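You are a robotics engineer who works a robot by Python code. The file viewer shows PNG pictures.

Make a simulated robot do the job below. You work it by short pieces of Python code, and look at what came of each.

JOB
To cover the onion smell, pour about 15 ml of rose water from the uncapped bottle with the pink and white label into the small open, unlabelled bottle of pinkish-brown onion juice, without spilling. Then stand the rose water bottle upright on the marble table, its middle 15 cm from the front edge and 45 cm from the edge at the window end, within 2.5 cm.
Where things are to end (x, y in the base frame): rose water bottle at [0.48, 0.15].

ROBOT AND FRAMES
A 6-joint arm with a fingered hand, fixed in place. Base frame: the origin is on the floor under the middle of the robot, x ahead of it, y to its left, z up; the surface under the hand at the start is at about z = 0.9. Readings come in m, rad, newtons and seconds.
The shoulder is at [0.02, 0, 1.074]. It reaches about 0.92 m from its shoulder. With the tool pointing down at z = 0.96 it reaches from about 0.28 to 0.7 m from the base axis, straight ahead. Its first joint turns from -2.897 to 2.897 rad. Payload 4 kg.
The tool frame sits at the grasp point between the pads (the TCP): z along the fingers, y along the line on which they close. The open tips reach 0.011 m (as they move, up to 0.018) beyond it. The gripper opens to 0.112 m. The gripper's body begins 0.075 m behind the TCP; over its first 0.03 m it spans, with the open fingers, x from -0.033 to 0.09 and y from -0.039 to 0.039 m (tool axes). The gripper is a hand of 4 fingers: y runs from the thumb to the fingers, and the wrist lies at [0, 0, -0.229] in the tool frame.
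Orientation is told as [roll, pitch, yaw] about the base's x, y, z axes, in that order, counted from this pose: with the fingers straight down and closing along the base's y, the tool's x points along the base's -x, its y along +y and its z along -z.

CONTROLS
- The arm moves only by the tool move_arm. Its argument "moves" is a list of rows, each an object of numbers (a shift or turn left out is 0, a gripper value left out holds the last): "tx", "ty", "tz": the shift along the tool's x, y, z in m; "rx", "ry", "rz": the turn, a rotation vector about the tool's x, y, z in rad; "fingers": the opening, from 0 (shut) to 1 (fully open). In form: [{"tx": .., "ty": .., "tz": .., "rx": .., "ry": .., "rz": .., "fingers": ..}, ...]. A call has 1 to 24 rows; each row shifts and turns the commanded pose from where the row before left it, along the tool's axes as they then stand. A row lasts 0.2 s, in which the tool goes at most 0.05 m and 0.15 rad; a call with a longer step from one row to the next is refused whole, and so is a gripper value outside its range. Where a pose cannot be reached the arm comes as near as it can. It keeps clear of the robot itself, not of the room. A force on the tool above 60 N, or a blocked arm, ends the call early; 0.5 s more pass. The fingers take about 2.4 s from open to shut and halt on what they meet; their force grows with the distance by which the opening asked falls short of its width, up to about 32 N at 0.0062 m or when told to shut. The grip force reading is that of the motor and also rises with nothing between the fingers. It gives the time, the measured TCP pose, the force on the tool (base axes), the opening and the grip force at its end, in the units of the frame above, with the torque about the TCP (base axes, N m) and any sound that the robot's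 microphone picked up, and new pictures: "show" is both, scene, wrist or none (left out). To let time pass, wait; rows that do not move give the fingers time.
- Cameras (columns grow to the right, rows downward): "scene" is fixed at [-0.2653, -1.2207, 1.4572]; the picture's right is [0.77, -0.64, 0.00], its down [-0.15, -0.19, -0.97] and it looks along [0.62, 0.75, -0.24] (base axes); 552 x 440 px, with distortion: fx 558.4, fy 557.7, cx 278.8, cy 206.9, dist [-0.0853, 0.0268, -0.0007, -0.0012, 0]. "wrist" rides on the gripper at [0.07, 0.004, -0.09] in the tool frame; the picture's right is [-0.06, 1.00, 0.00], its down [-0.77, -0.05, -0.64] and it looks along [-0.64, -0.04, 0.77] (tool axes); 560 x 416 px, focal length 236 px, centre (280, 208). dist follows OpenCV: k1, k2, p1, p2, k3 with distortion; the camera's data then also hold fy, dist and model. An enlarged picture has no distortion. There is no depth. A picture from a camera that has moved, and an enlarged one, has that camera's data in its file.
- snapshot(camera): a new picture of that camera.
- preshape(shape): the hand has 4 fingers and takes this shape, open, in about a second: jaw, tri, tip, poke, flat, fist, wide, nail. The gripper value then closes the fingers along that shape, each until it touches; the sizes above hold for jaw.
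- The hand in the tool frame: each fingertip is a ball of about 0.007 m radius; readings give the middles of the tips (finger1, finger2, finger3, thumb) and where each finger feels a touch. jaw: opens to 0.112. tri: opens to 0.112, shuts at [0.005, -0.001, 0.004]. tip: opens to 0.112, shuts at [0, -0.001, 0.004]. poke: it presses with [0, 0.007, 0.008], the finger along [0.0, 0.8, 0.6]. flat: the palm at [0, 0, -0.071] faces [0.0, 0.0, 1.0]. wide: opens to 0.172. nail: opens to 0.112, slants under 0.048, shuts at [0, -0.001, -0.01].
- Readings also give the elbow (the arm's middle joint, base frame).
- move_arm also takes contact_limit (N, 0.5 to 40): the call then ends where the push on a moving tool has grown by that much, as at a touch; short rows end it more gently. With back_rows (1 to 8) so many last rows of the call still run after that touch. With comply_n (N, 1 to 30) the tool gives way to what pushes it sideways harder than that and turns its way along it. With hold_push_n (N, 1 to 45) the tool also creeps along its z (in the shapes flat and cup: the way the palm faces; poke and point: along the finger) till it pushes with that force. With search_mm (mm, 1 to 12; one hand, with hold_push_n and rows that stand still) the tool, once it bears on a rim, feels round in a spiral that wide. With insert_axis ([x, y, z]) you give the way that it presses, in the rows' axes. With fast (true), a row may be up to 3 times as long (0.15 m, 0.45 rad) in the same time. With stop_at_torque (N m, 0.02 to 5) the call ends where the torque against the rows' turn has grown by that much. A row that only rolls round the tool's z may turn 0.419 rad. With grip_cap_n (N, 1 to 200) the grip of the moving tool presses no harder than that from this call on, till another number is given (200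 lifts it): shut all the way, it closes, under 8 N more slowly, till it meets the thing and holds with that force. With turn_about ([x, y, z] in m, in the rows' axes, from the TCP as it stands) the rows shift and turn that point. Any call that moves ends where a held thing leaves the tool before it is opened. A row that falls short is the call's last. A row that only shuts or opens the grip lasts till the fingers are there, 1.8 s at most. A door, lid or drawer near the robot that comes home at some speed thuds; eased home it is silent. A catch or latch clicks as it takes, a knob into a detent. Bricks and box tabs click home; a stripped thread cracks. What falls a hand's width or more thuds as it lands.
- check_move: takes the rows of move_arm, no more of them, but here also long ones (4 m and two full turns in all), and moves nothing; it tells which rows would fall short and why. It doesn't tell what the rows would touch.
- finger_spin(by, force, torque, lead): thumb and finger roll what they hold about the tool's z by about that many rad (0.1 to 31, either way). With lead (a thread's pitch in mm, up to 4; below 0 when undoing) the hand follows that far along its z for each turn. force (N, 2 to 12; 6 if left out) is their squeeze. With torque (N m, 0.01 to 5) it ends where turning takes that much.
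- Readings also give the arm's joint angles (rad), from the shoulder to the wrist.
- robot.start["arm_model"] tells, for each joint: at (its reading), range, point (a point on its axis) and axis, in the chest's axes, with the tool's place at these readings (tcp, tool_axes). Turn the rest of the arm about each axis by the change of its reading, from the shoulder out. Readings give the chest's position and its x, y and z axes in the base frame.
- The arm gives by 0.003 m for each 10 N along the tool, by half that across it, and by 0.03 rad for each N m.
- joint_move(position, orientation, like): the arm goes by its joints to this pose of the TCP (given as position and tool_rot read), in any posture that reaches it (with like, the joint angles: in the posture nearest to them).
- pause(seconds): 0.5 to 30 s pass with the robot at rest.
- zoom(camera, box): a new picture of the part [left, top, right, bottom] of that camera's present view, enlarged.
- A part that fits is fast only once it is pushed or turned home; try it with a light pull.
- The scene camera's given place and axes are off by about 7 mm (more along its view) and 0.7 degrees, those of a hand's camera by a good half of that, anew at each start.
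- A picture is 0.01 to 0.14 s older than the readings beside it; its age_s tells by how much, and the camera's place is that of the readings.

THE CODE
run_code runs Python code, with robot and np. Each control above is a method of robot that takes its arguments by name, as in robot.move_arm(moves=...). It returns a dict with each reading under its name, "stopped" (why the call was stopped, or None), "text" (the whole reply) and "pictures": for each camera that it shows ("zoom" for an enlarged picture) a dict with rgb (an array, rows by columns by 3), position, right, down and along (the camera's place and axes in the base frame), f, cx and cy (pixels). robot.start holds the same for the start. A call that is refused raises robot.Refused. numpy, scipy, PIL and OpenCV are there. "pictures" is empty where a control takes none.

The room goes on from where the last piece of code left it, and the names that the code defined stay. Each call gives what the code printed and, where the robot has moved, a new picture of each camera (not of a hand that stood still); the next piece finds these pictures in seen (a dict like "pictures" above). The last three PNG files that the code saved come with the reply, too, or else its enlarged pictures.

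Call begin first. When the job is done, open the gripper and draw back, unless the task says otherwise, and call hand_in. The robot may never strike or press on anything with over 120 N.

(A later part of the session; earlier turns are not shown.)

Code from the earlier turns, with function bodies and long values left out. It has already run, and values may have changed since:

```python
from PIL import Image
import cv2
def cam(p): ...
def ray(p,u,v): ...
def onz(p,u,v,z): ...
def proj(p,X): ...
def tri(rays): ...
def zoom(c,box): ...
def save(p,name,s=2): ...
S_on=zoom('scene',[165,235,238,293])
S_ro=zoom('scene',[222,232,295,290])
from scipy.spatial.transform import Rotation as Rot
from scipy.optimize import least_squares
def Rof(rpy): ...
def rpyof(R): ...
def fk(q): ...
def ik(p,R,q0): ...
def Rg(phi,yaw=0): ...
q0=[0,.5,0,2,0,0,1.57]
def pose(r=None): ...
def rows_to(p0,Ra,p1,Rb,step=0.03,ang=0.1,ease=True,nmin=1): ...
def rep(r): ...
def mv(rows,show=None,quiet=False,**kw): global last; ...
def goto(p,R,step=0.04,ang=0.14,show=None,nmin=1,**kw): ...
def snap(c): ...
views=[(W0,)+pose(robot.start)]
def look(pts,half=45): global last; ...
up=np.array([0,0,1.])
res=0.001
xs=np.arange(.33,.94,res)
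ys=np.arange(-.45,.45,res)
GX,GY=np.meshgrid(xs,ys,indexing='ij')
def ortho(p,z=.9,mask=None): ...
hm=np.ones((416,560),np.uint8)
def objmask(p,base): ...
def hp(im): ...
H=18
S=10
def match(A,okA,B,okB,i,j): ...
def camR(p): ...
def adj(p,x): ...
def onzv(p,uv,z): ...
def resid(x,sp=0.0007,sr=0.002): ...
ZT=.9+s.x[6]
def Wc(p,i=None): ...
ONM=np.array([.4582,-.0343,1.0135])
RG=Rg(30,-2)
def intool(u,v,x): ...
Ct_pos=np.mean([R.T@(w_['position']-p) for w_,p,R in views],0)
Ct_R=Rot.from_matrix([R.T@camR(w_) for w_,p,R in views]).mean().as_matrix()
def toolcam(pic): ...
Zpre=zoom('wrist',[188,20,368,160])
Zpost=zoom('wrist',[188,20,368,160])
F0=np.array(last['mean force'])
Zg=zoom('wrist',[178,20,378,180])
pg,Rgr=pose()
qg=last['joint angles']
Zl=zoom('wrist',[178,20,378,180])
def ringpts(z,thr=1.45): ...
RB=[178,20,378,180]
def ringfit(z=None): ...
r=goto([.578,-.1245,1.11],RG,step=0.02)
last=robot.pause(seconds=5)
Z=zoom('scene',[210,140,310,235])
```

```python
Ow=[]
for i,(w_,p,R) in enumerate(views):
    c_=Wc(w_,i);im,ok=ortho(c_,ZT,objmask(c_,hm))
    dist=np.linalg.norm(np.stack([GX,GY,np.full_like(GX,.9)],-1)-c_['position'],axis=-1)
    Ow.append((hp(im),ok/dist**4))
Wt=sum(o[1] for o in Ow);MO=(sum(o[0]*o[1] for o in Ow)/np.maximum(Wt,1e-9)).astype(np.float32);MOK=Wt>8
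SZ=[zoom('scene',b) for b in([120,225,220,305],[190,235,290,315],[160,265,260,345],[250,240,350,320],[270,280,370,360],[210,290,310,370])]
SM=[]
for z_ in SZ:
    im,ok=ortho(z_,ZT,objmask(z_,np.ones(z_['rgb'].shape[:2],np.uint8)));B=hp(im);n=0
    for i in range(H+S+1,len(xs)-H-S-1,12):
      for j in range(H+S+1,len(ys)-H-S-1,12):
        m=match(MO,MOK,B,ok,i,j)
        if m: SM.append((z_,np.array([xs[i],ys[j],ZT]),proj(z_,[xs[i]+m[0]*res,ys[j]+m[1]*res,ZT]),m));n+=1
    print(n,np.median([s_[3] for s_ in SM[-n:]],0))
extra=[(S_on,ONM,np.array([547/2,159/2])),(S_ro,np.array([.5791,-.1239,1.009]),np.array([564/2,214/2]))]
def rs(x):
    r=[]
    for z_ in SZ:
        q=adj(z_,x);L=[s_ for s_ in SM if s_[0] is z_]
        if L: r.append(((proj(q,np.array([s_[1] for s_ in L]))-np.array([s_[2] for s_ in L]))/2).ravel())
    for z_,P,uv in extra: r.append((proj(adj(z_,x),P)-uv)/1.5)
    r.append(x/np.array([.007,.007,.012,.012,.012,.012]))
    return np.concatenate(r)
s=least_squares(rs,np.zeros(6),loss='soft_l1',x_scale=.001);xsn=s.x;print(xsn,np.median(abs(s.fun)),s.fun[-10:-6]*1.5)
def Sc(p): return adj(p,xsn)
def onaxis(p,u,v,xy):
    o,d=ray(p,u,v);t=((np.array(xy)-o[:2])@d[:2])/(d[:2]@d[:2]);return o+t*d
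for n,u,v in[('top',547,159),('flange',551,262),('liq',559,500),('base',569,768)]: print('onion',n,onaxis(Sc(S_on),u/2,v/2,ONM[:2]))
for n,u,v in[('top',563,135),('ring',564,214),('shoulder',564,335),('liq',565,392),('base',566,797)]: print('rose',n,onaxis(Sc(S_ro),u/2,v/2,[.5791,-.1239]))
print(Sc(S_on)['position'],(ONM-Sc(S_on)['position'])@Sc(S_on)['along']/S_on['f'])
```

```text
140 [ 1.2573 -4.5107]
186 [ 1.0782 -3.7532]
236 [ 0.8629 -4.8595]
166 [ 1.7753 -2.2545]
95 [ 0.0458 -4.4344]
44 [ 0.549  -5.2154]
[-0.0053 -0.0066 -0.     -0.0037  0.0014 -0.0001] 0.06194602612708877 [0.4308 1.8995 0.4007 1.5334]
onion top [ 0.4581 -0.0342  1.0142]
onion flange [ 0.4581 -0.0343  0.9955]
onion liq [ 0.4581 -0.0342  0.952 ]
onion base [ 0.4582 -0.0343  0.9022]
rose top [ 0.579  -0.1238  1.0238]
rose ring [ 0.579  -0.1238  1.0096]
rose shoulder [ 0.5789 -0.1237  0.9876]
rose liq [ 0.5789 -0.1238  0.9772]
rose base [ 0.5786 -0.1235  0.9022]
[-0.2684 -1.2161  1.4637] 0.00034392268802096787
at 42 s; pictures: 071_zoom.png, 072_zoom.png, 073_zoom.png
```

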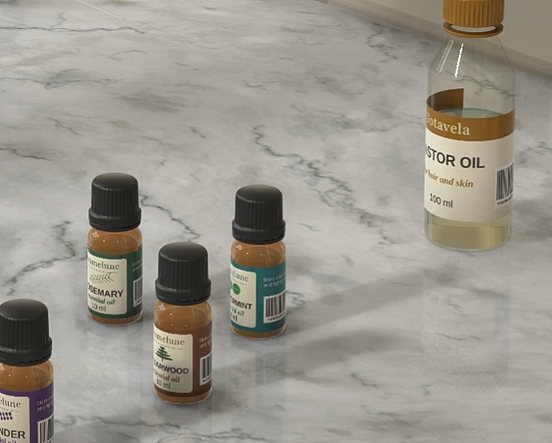

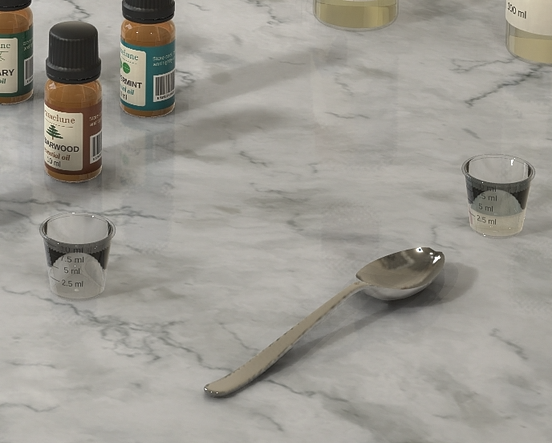

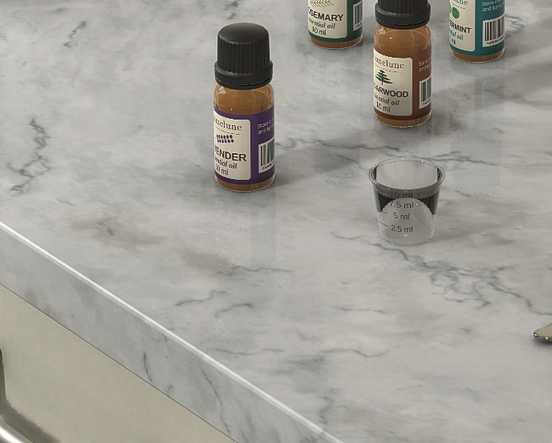

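```python
def held(theta,rn=10.5,rb=19.9):
    h=np.arange(1.5,122.2,.1);r=np.interp(h,[1.5,4,86,105,122.2],[rb-2,rb,rb,rn,rn])
    t=np.radians(theta)
    # liquid where u (toward low side) > rn-(122.2-h)/tan
    u=np.clip((rn-(122.2-h)/np.tan(t))/r,-1,1)
    return (r*r*(np.arccos(u)-u*np.sqrt(1-u*u))).sum()*.1/1000
h=np.arange(1.5,75.7,.1);V0=(np.pi*np.interp(h,[1.5,4],[17.9,19.9])**2).sum()*.1/1000;print(V0)
for th in range(60,84,2): print(th,round(V0-held(th),1),round(V0-held(th,9.5),1),round(V0-held(th,11.3),1))
def enh(p,lo=2,hi=98):
    a=p['rgb'].astype(np.float32);l,h_=np.percentile(a,[lo,hi]);return np.clip((a-l)/(h_-l)*255,0,255).astype(np.uint8)
Zw=zoom('wrist',RB);save(enh(Zw,15,99),'a.png')
Zs_=zoom('scene',[215,170,298,238]);save(Zs_,'b.png')
```

```text
91.99839298453821
60 -22.7 -23.0 -22.4
62 -21.0 -21.5 -20.5
64 -18.9 -19.7 -18.3
66 -16.5 -17.5 -15.7
68 -13.6 -14.8 -12.6
70 -10.1 -11.6 -8.8
72 -5.8 -7.7 -4.2
74 -0.4 -2.7 1.6
76 6.6 3.8 9.0
78 15.2 11.9 17.8
80 24.5 21.1 27.3
82 34.2 30.7 37.1
at 42 s; pictures: a.png, b.png
```

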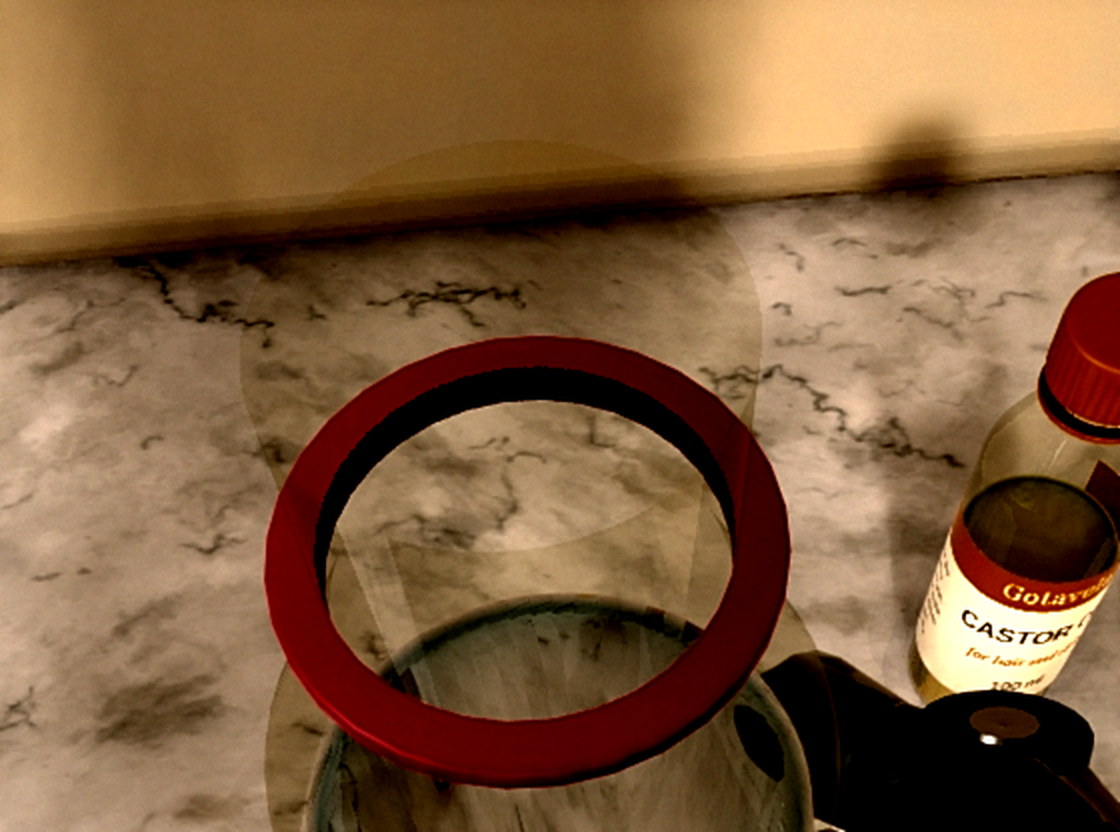

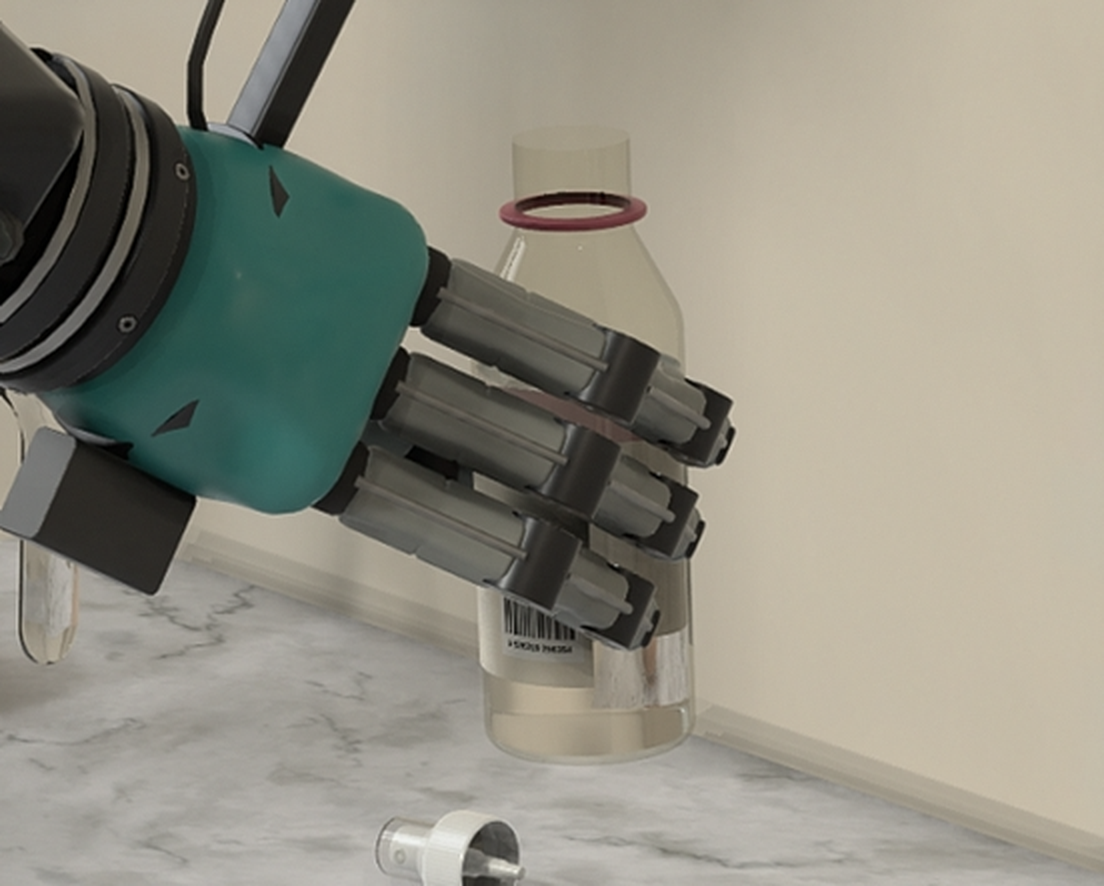

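```python
def bestpose(wpic=None):
    p,R=pose();pf,Rf,_=fk(last['joint angles']);ps=[p,pf];Rs=[R,Rf]
    if wpic is not None:
        Rw=camR(wpic)@Ct_R.T;ps.append(wpic['position']-Rw@Ct_pos);Rs.append(Rw)
    return np.mean(ps,0),Rot.from_matrix(Rs).mean().as_matrix(),np.array(ps)
T=np.linspace(0,2*np.pi,360,endpoint=False)
def circ(c,a,r):
    e1=np.cross(a,[0,1,0.01]);e1/=np.linalg.norm(e1);e2=np.cross(a,e1)
    return c+r*(np.cos(T)[:,None]*e1+np.sin(T)[:,None]*e2)
def axof(x): 
    ph=np.radians(30)+x[3];a=np.array([np.cos(ph),x[4],-np.sin(ph)]);return a/np.linalg.norm(a)
def hulld(uv,pts):
    h=cv2.convexHull(uv.astype(np.float32));return np.array([cv2.pointPolygonTest(h,(float(a),float(b)),True) for a,b in pts])
RN=.0114
def ring3(m,a,rr=.0145,d=.0142,t=.001): return np.vstack([circ(m-(d-t)*a,a,rr-.0002),circ(m-(d+t)*a,a,rr-.0002)])
p,R,ps=bestpose(Zw);print(ps)
mp=np.array([(240,365),(762,330),(520,141),(470,552),(350,186),(700,203),(390,541),(600,531)])/2
hr=ringpts(Zw);tc=toolcam(Zw);sc=Sc(Zs_)
def f(x):
    m=x[:3];a=axof(x)
    r=[hulld(proj(tc,circ(m,a,x[5])),mp)/1.0,hulld(proj(tc,ring3(m,a,x[6],x[7])),hr)/2.0,
       (proj(sc,p+R@m)-np.array([571,138])/2)/1.5,(proj(sc,p+R@(m-.1205*a))-np.array([590,737])/2)/1.5,(proj(sc,p+R@(m-x[7]*a))-np.array([573,211])/2)/1.5,
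       [(x[5]-RN)/.0002,(x[6]-.0145)/.0002,(x[7]-.0142)/.0004, ((m-.072*a)[1]+.0012)/.0007]]
    return np.concatenate(r)
s=least_squares(lambda y:f(y-1),np.array([.063,0,-.034,0,0,RN,.0145,.0142])+1,diff_step=2e-5,x_scale=[.001]*3+[.02]*2+[.001]*3)
xb=s.x-1;print(xb,np.degrees(xb[3:5]),s.fun.round(1))
MT=xb[:3];AT=axof(xb);print('mouth',MT,'axis',AT,'at grip',MT-.072*AT,'axis base',R@AT)
```

```text
[[ 0.579  -0.1226  1.1104]
 [ 0.578  -0.1237  1.1113]
 [ 0.5783 -0.1238  1.1102]]
[ 0.0622 -0.0013 -0.0361  0.0176  0.0008  0.0116  0.0144  0.0147] [1.008  0.0482] [ 1.8  0.3 -0.8 -0.  -0.8 -0.3 -0.9 -0.3 -0.8 -1.  -0.9 -0.8 -0.1  0.   0.2  0.   0.4  0.3  0.4  0.5  0.4  0.6  0.6  0.4  0.5  0.5  0.6  0.5  0.2  0.3  0.
  0.   0.2  0.1  0.1  0.1 -0.1 -0.2 -0.4 -0.7 -0.8 -0.7 -0.7 -0.7 -0.6 -0.3 -0.1 -0.1  0.1  0.   0.1  0.1  0.1  0.1 -0.   0.   0.1  0.2  0.2  0.2  0.1  0.6
  0.4  0.7  0.6  0.7  0.7  0.6  0.8  0.2  0.1 -0.2 -0.2 -0.2 -0.3 -0.4 -0.7  0.3  0.4 -1.1 -1.   0.2  0.6  0.9 -0.7  1.1 -0.2]
mouth [ 0.0622 -0.0013 -0.0361] axis [ 0.8571  0.0008 -0.5152] at grip [ 0.0005 -0.0013  0.001 ] axis base [-0.0153  0.006   0.9999]
at 42 s; pictures: none, as the robot has not moved
```

```python
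PHB=30+np.degrees(xb[3]);YAW=-4.5
FT=np.array([-AT[2],0,AT[0]]);LIP=MT+RN*FT;print(LIP)
FW=np.array([np.cos(np.radians(YAW)),np.sin(np.radians(YAW)),0]);LT=np.cross(up,FW)
ONM=np.array([.4582,-.0343,1.014])
def pourpose(th,fw,dz,lat=0):
    R=Rg(PHB+th,YAW);return ONM+fw*FW+lat*LT+dz*up-R@LIP,R
p0,Ra=pose();p1,Rb=pourpose(45,-.004,.125)
for t in np.linspace(0,1,6):
    P=p0+(p1-p0)*t;Q=Ra@Rot.from_rotvec(Rot.from_matrix(Ra.T@Rb).as_rotvec()*t).as_matrix()
    print(P,circ(P+Q@(MT-.122*AT),Q@AT,.021)[:,2].min(),ik(P,Q,q0))
rows=rows_to(p0,Ra,p1,Rb,.02,.06)
print(len(rows),robot.check_move(moves=rows[:24])['text'])
r=mv(rows)
print(ringfit())
```

```text
[ 0.068  -0.0013 -0.0263]
[ 0.579  -0.1226  1.1104] 1.05996208460169 (array([ 0.3713,  0.3256,  0.    ,  2.122 , -0.3045, -0.3106,  1.2933]), np.float64(2.981229494770072e-10))
[ 0.5421 -0.1042  1.1077] 1.0549204114184374 (array([ 0.3196,  0.2298,  0.    ,  2.1514, -0.215 , -0.1021,  1.3667]), np.float64(1.446560902722153e-13))
[ 0.5053 -0.0858  1.105 ] 1.0505962434536857 (array([ 0.2629,  0.1538,  0.    ,  2.1611, -0.1423,  0.1129,  1.4262]), np.float64(1.4314493908798737e-15))
[ 0.4684 -0.0674  1.1024] 1.047660547889254 (array([ 0.2029,  0.0977,  0.    ,  2.1584, -0.0827,  0.3252,  1.4765]), np.float64(8.709008438539163e-09))
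[ 0.4315 -0.049   1.0997] 1.0461197144102188 (array([ 0.1417,  0.06  ,  0.    ,  2.1503, -0.035 ,  0.5279,  1.5221]), np.float64(4.285567707248657e-09))
[ 0.3946 -0.0306  1.097 ] 1.0459450654248057 (array([ 0.0822,  0.0384,  0.    ,  2.1428, -0.0011,  0.7162,  1.568 ]), np.float64(4.6907424241587114e-14))
21 every row is in reach
fingertips at the last pose, as now bent (base frame): [[0.411, -0.056, 1.098], [0.392, -0.056, 1.094], [0.374, -0.054, 1.089], [0.396, -0.006, 1.095]]
t 46.4 pos [ 0.3914 -0.0322  1.0971] pitch 75.73 y-axis [-0.0793 -0.9968 -0.0048] F [-0.3, -0.5, -0.2] w 0.0343 gf 13.6 stop None q [0.094, 0.03, 0.0, 2.149, -0.012, 0.714, 1.566]
[263.7 282.5 225.2 261.7]
at 46 s; pictures: scene, wrist, 078_zoom.png
```

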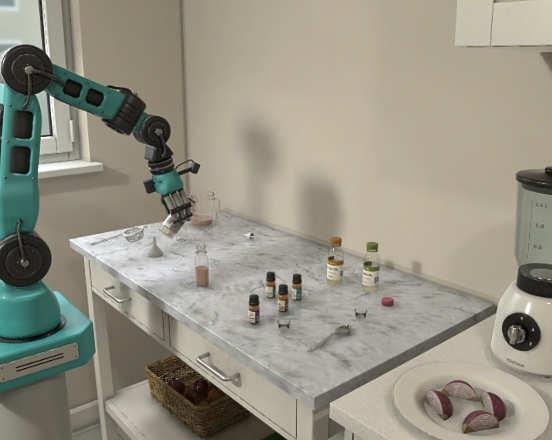

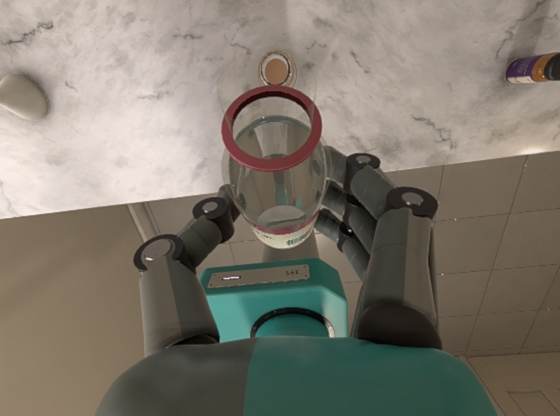

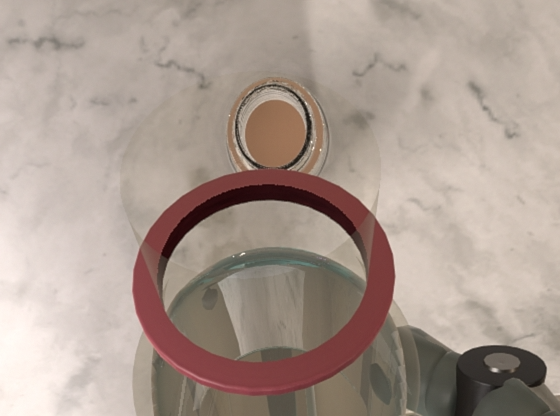

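```python
def gotob(p,R,step=.01,ang=.04,**kw):
    p0,Ra,_=bestpose(snap('wrist'))
    return mv(rows_to(p0,Ra,np.array(p),R,step,ang),**kw)
def drawpts(im,uv,s,col):
    for u,v in uv[::6]: cv2.circle(im,(int(round(u*s)),int(round(v*s))),1,col,-1)
SB=[165,228,245,292]
def status(wb=RB,sb=SB,ov=True):
    global Zw,Zs_
    Zw=zoom('wrist',wb);Zs_=zoom('scene',sb)
    p,R,ps=bestpose(Zw);a=R@AT;L=p+R@LIP
    print('tilt %.2f'%np.degrees(np.arccos(a[2])),'dir %.2f'%np.degrees(np.arctan2(a[1],a[0])),'lip fw,lat,dz mm',(np.array([(L-ONM)@FW,(L-ONM)@LT,(L-ONM)[2]])*1000).round(1),'spread',(ps.std(0)*1000).round(1),'ring',ringfit(Zw) if wb==RB else '')
    tc=toolcam(Zw);sc=Sc(Zs_)
    A=cv2.resize(Zw['rgb'],None,fx=2,fy=2,interpolation=cv2.INTER_CUBIC);B=cv2.resize(Zs_['rgb'],None,fx=2,fy=2,interpolation=cv2.INTER_CUBIC)
    if ov:
        drawpts(A,proj(tc,circ(MT,AT,RN)),2,(0,255,255));drawpts(A,proj(tc,(circ(ONM,up,.011)-p)@R),2,(0,255,0))
        drawpts(B,proj(sc,circ(MT,AT,RN)@R.T+p),2,(0,255,255));drawpts(B,proj(sc,circ(ONM,up,.011)),2,(0,255,0))
    Image.fromarray(A).save('a.png');Image.fromarray(B).save('b.png')
    return p,R
r=gotob(*pourpose(60,-.004,.035),step=.012)
last=robot.pause(seconds=1)
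status(sb=[160,205,240,269]);
```

```text
t 48.9 pos [ 0.3862 -0.0306  1.0235] pitch 91.55 y-axis [-0.0784 -0.9969  0.003 ] F [0.2, 0.1, -1.1] w 0.0341 gf 14.1 stop None q [0.082, 0.258, 0.0, 2.103, 0.002, 0.806, 1.566]
tilt 60.42 dir -4.48 lip fw,lat,dz mm [-2.8 -0.6 34.7] spread [0.5 0.  0.4] ring [265.3 278.5 223.  261. ]
at 50 s; pictures: scene, wrist, a.png, b.png
```

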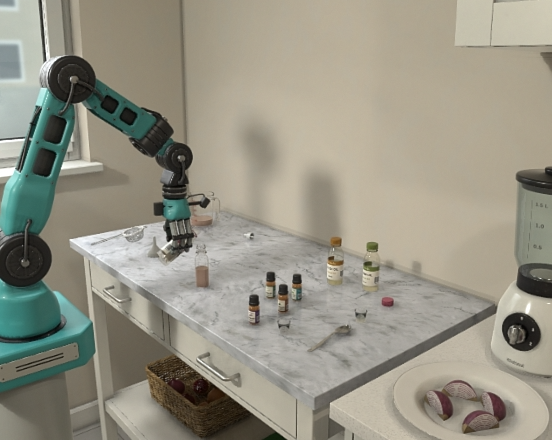

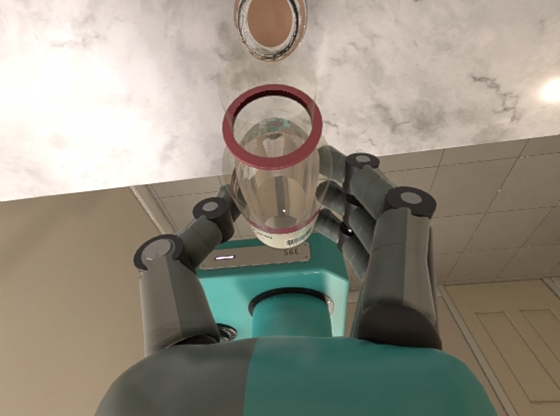

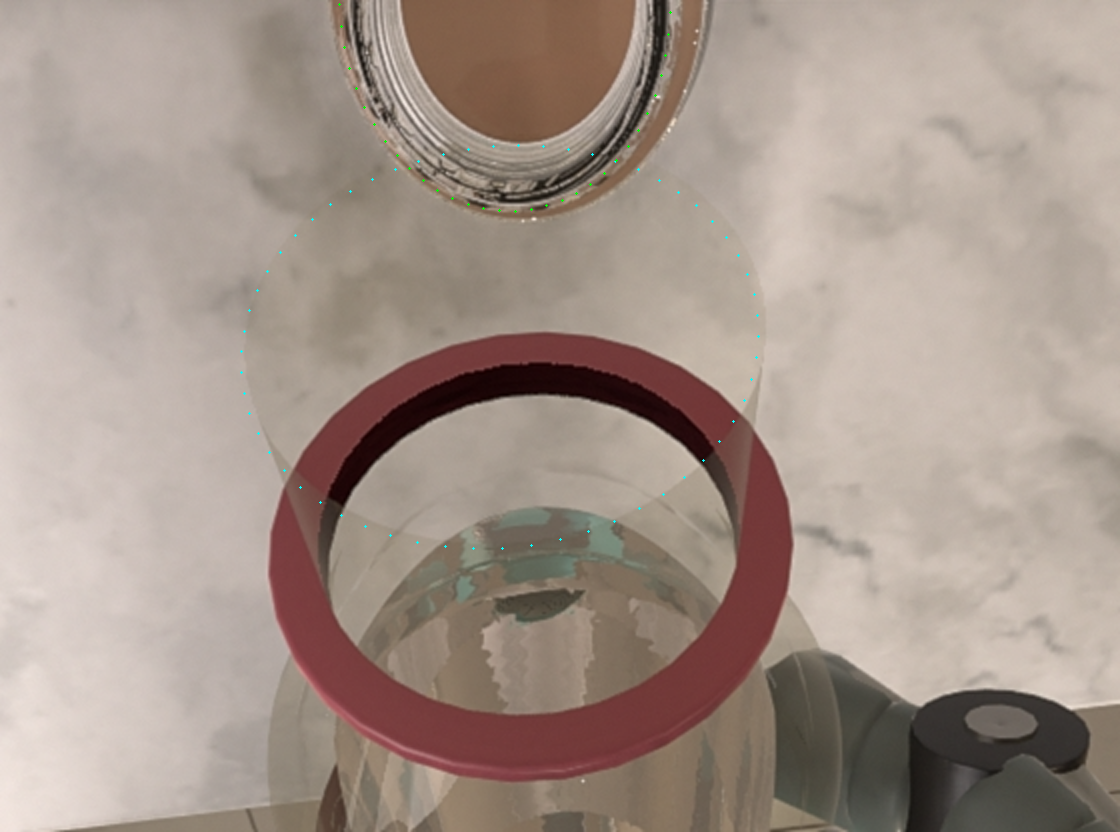

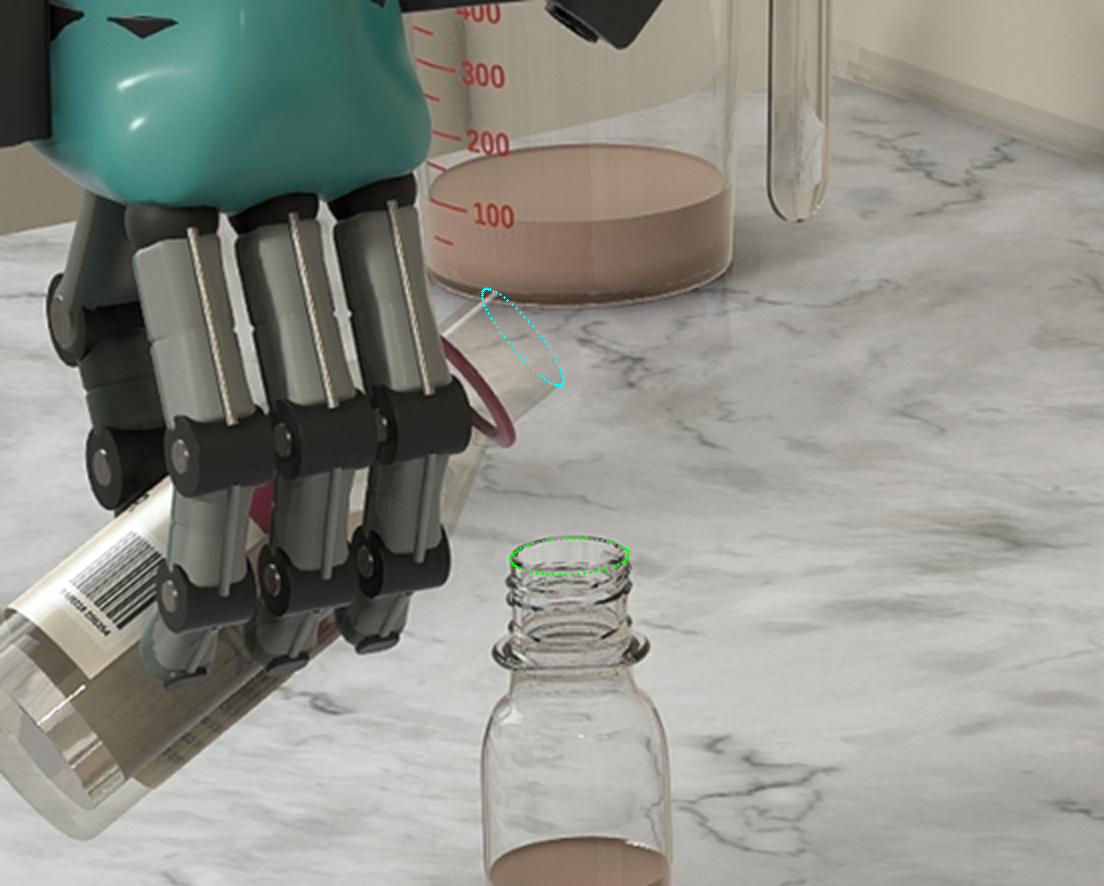

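```python
RB2=[178,0,378,160]
r=gotob(*pourpose(65,-.003,.012),step=.005,ang=.02)
last=robot.pause(seconds=1)
status(wb=RB2);
LB=[178,250,226,290]
ZL0=zoom('scene',LB);save(ZL0,'c.png');print(cam(ZL0))
```

```text
t 51.5 pos [ 0.3838 -0.0285  1.0063] pitch 95.84 y-axis [-0.079  -0.9969 -0.005 ] F [-0.1, 0.2, -0.7] w 0.0341 gf 13.8 stop None q [0.082, 0.321, 0.0, 2.08, -0.005, 0.843, 1.571]
tilt 64.82 dir -4.67 lip fw,lat,dz mm [-4.2  1.1 11.3] spread [0.4 0.2 0.6] ring 
{'position': array([-0.2653, -1.2207,  1.4572]), 'right': array([ 0.7681, -0.6404,  0.    ]), 'down': array([-0.1546, -0.1854, -0.9704]), 'along': array([ 0.6214,  0.7453, -0.2414]), 'f': 6130.7, 'cx': 1121.6, 'cy': -474.8, 'age_s': 0.101}
at 53 s; pictures: scene, wrist, a.png, b.png, c.png
```

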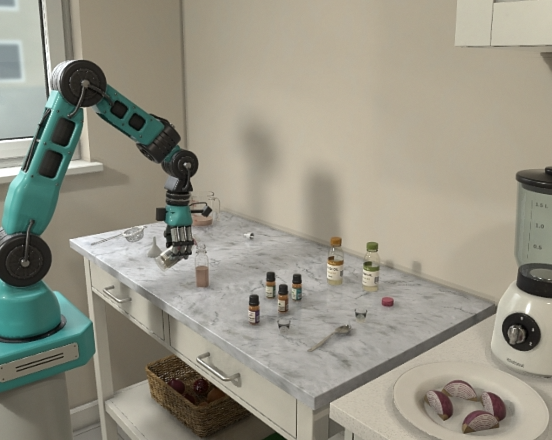

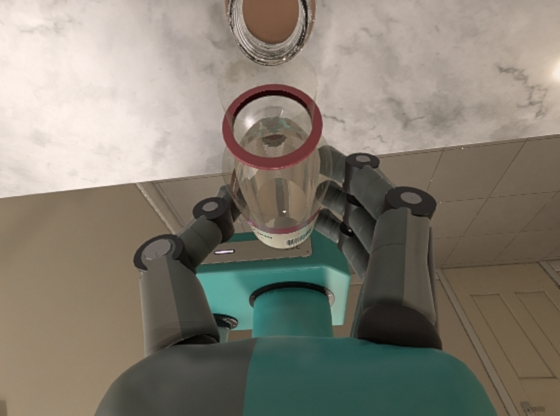

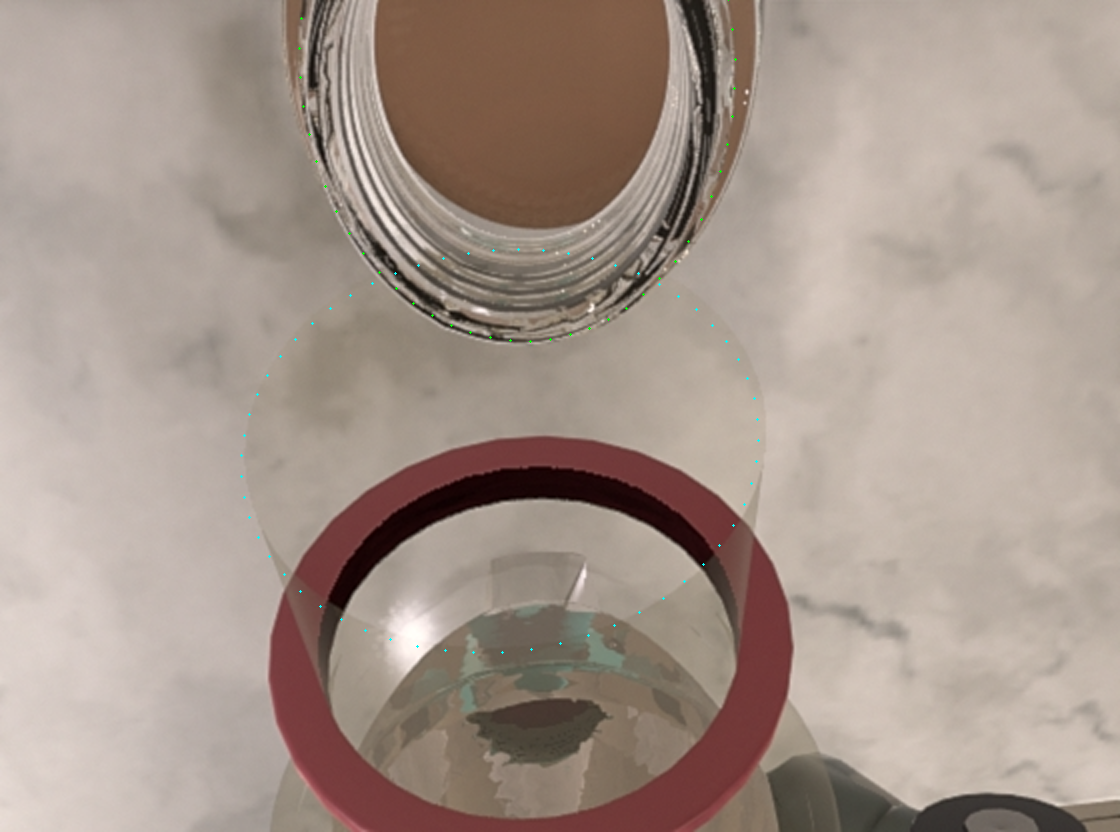

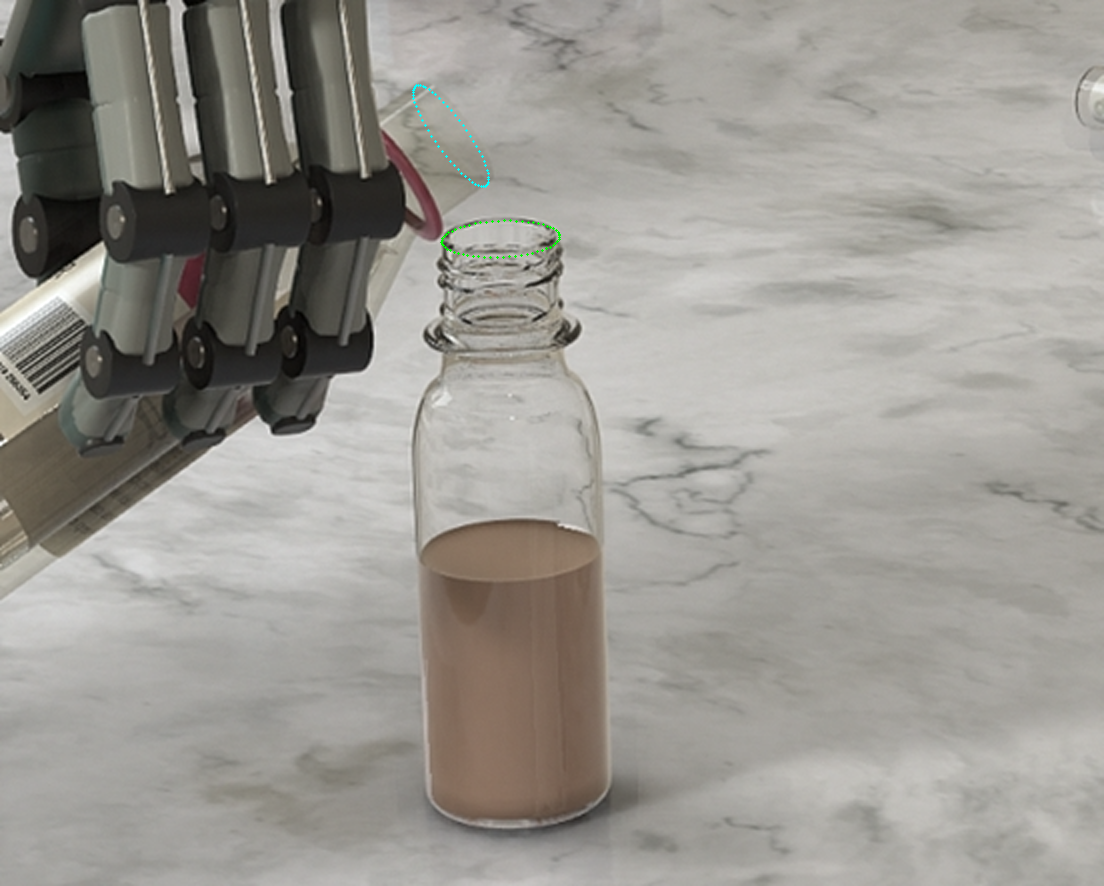

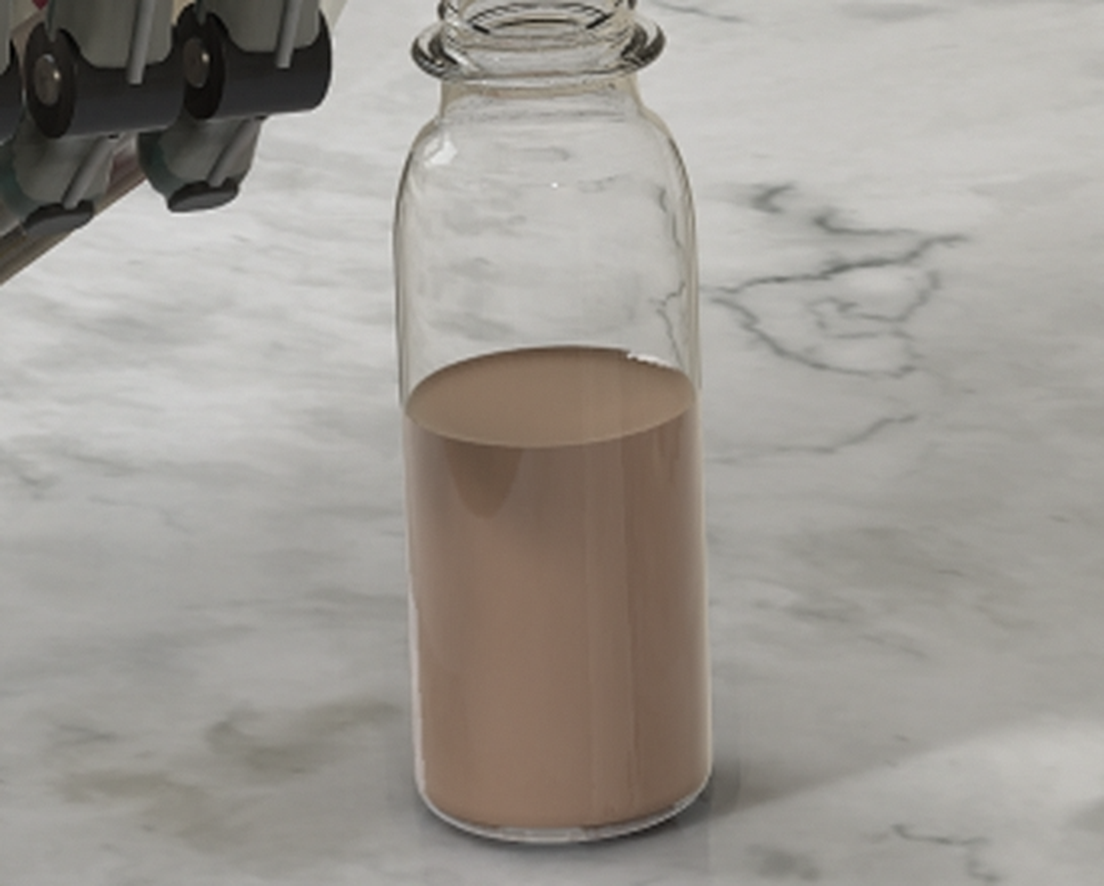

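```python
def level(z):
    sc=Sc(z);rgb=cv2.GaussianBlur(z['rgb'].astype(np.float32),(0,0),1.0)
    sat=(rgb[...,0]-rgb[...,2])/(rgb[...,0]+1)
    o=sc['position'];d=ONM[:2]-o[:2];d/=np.linalg.norm(d);n=np.array([d[1],-d[0]])
    zs=np.arange(.935,.985,.0001);prof=[]
    for s_ in np.linspace(-.008,.004,9):
        xy=ONM[:2]+d*np.sqrt(.0169**2-s_**2)+n*s_
        uv=proj(sc,np.c_[np.tile(xy,(len(zs),1)),zs]).astype(np.float32)
        prof.append(cv2.remap(sat,uv[None,:,0]-.5,uv[None,:,1]-.5,cv2.INTER_LINEAR)[0])
    pr=np.median(prof,0);g=pr[:-8]-pr[8:];i=g.argmax()
    return zs[i+4],g[i]
L0=level(ZL0)[0];print(level(ZL0),level(S_on))
AREA=np.pi*1.69**2
def ml():
    global ZL
    ZL=zoom('scene',LB);l,g=level(ZL);return round(float((l-L0)*100*AREA),2),round(float(g),2)
def tilt(deg,n=3,fw=0,lat=0,dz=0,hold=0,**kw):
    p,R=pose();d=R.T@(fw*FW+lat*LT+dz*up)/1000/n
    rows=[dict(tx=float(d[0]),ty=float(d[1]),tz=float(d[2]),ry=float(-np.radians(deg)/n)) for _ in range(n)]+[{}]*hold
    return mv(rows,turn_about=[float(v) for v in LIP],**kw)
r=tilt(4,n=8,fw=1.5,lat=-.8,dz=-2.5)
last=robot.pause(seconds=1)
status(wb=RB2,sb=[178,228,226,266],ov=True);print(ml())
```

```text
(np.float64(0.9516999999999982), np.float32(0.23409654)) (np.float64(0.9517999999999982), np.float32(0.17626461))
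t 54.5 pos [ 0.3856 -0.0294  1.01  ] pitch 100.03 y-axis [-0.0782 -0.9969 -0.0039] F [0.3, 0.3, -1.5] w 0.0341 gf 13.9 stop None q [0.086, 0.353, 0.0, 2.023, -0.003, 0.941, 1.566]
tilt 69.04 dir -4.64 lip fw,lat,dz mm [-2.4 -0.6  9.6] spread [0.8 0.7 0.2] ring 
(0.0, 0.24)
at 56 s; pictures: scene, wrist, a.png, b.png
```

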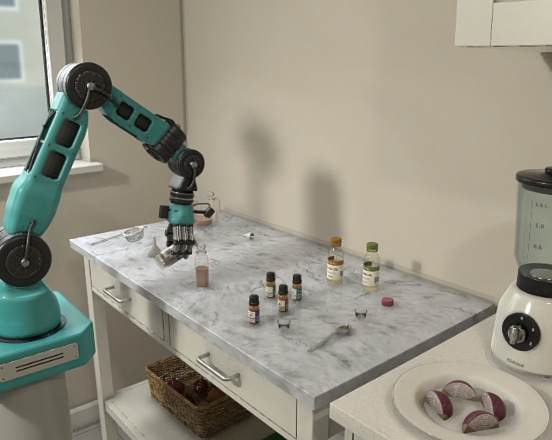

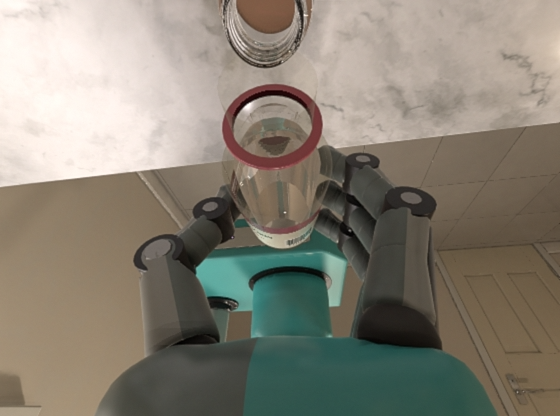

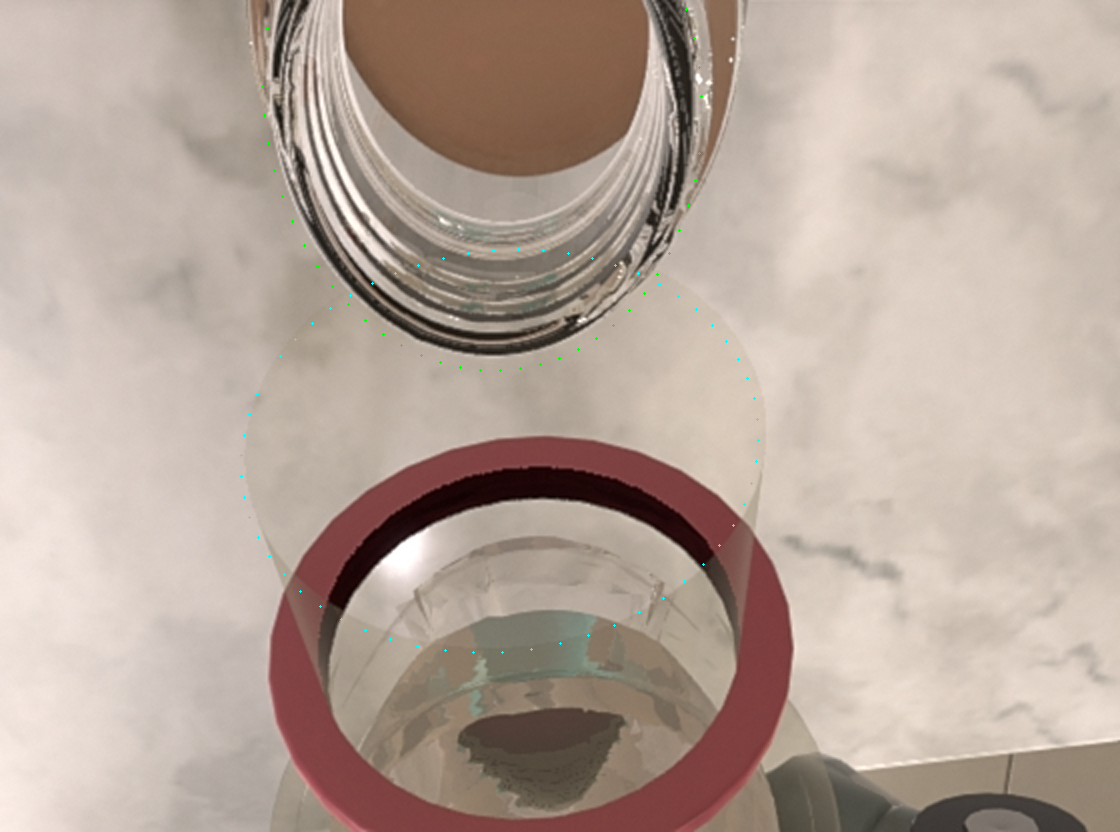

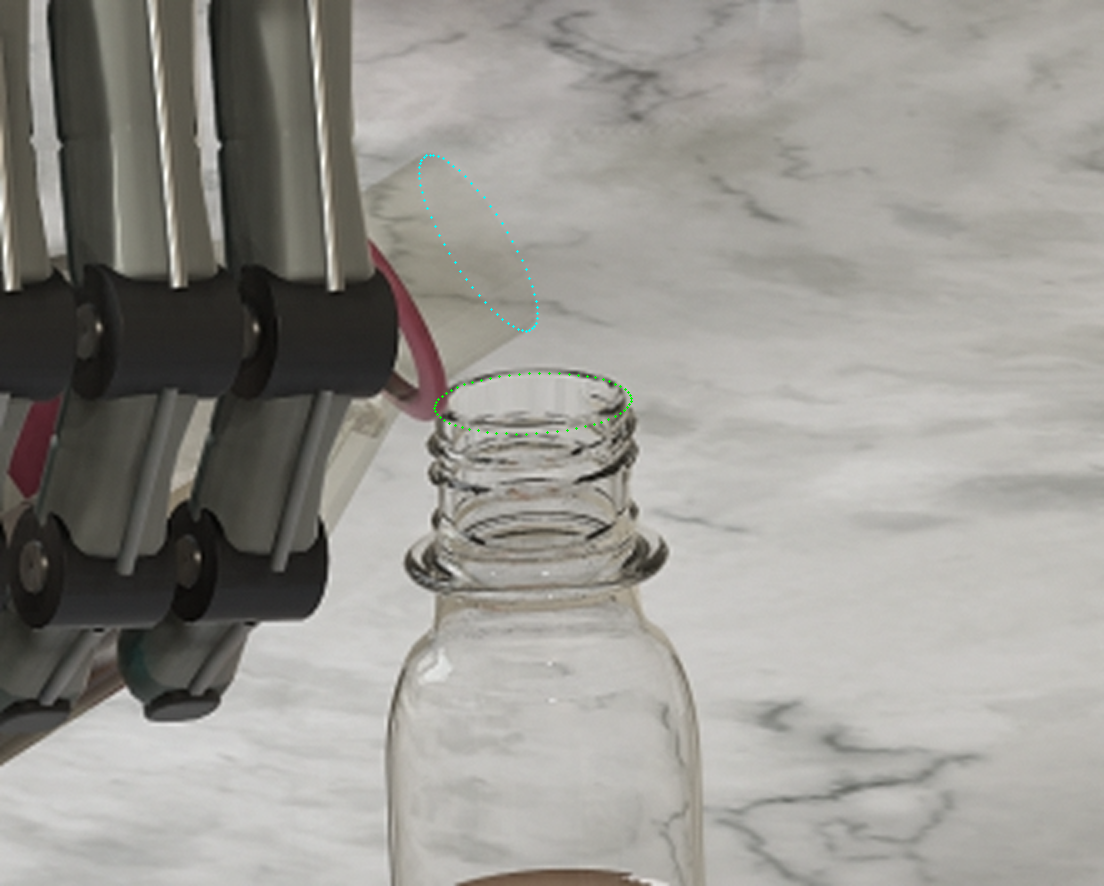

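```python
NB=[178,228,226,266]
for k in range(4):
    r=tilt(1,n=3,dz=-.6 if k<2 else 0,fw=.2 if k<2 else 0,hold=2,quiet=True)
    last=robot.pause(seconds=.7)
    status(wb=RB2,sb=NB,ov=False);m=ml();print(last['time'],m)
    if m[0]>0.3: break
```

```text
tilt 69.67 dir -4.56 lip fw,lat,dz mm [-1.5 -0.1  8.9] spread [0.4 0.5 0.2] ring 
57.6 (0.0, 0.24)
tilt 70.78 dir -4.61 lip fw,lat,dz mm [-2.3 -0.7  8.8] spread [0.4 0.5 0.1] ring 
59.4 (0.0, 0.24)
tilt 71.76 dir -4.51 lip fw,lat,dz mm [-2.4 -0.7  7.9] spread [0.5 0.5 0.3] ring 
61.3 (0.0, 0.23)
tilt 72.96 dir -4.59 lip fw,lat,dz mm [-1.5 -0.   7.7] spread [0.1 0.1 0.4] ring 
63.1 (0.0, 0.23)
at 63 s; pictures: scene, wrist, a.png, b.png
```

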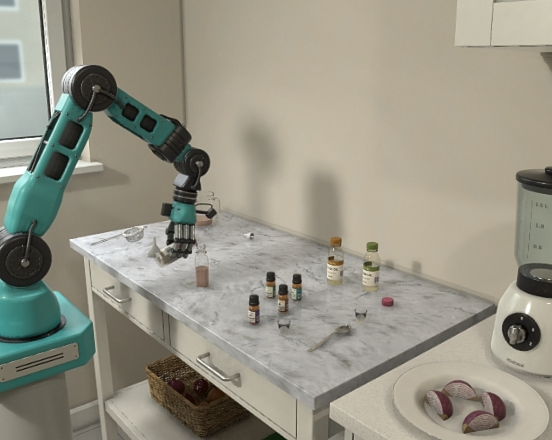

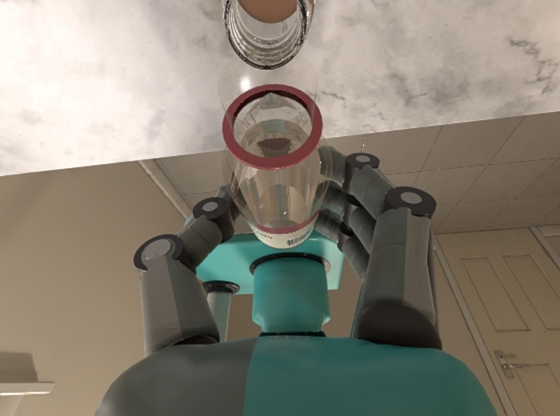

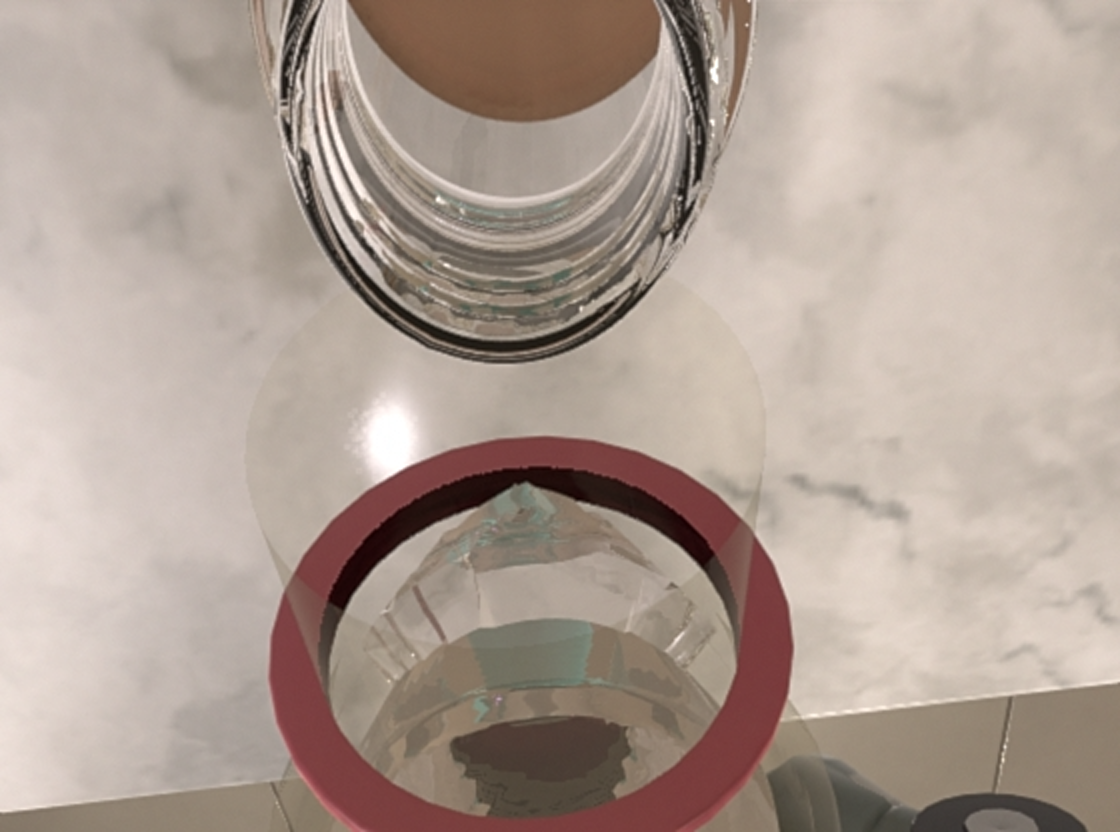

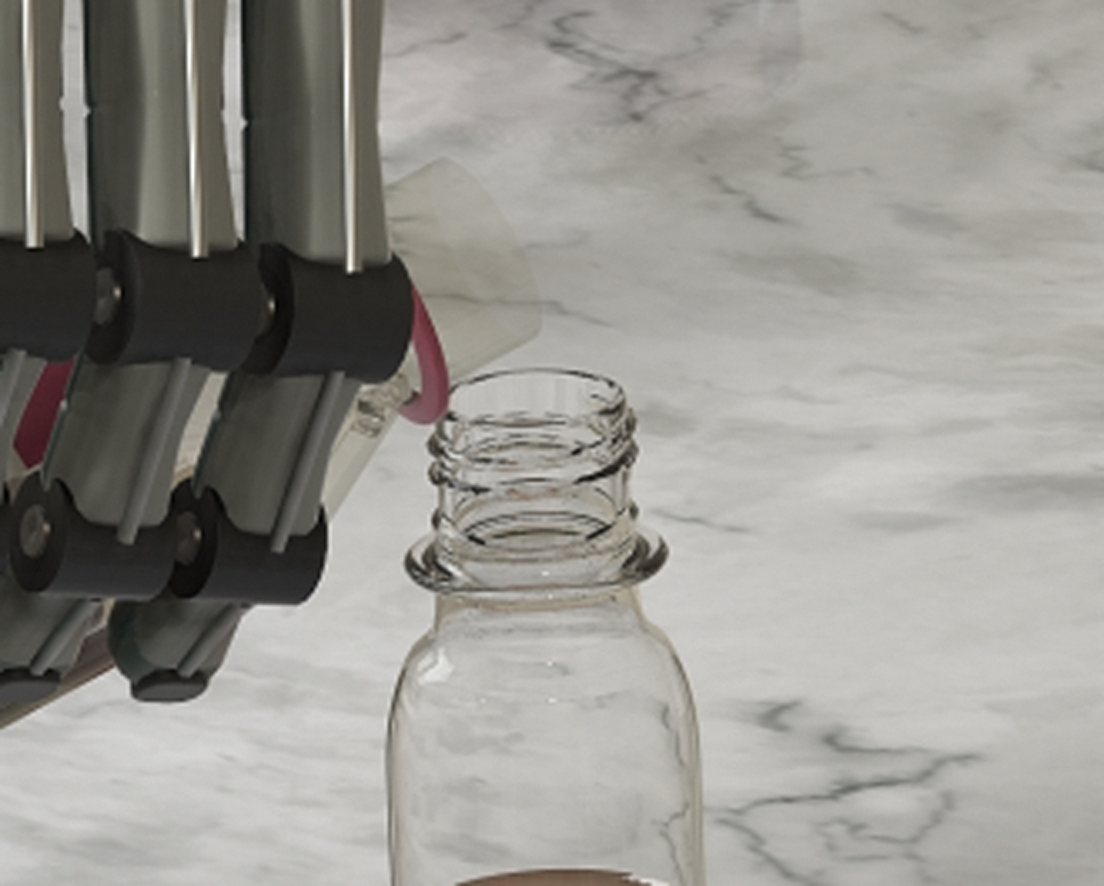

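```python
for k in range(6):
    r=tilt(.75,n=3,hold=2,quiet=True)
    status(wb=RB2,sb=NB,ov=False);m=ml();print(last['time'],m,last.get('sound'))
    if m[0]>0.15: break
    last=robot.pause(seconds=.7)
    m=ml();print(last['time'],m)
    if m[0]>0.15: status(wb=RB2,sb=NB,ov=False);break
save(ZL,'c.png')
```

```text
tilt 73.67 dir -4.55 lip fw,lat,dz mm [-2.1  0.   7.5] spread [0.5 0.3 0.5] ring 
64.2 (0.0, 0.24) None
65.2 (0.0, 0.24)
tilt 74.34 dir -4.50 lip fw,lat,dz mm [-1.2  0.2  7.4] spread [0.5 0.8 0.3] ring 
66.2 (0.0, 0.24) None
67.2 (0.0, 0.24)
tilt 75.10 dir -4.50 lip fw,lat,dz mm [-1.8 -0.4  8.3] spread [0.2 0.2 0.3] ring 
68.4 (0.0, 0.24) None
70.5 (0.0, 0.23)
tilt 75.86 dir -4.54 lip fw,lat,dz mm [-1.7 -0.7  7.6] spread [0.3 0.1 0.4] ring 
71.8 (0.36, 0.23) None
at 73 s; pictures: scene, wrist, a.png, b.png, c.png
```

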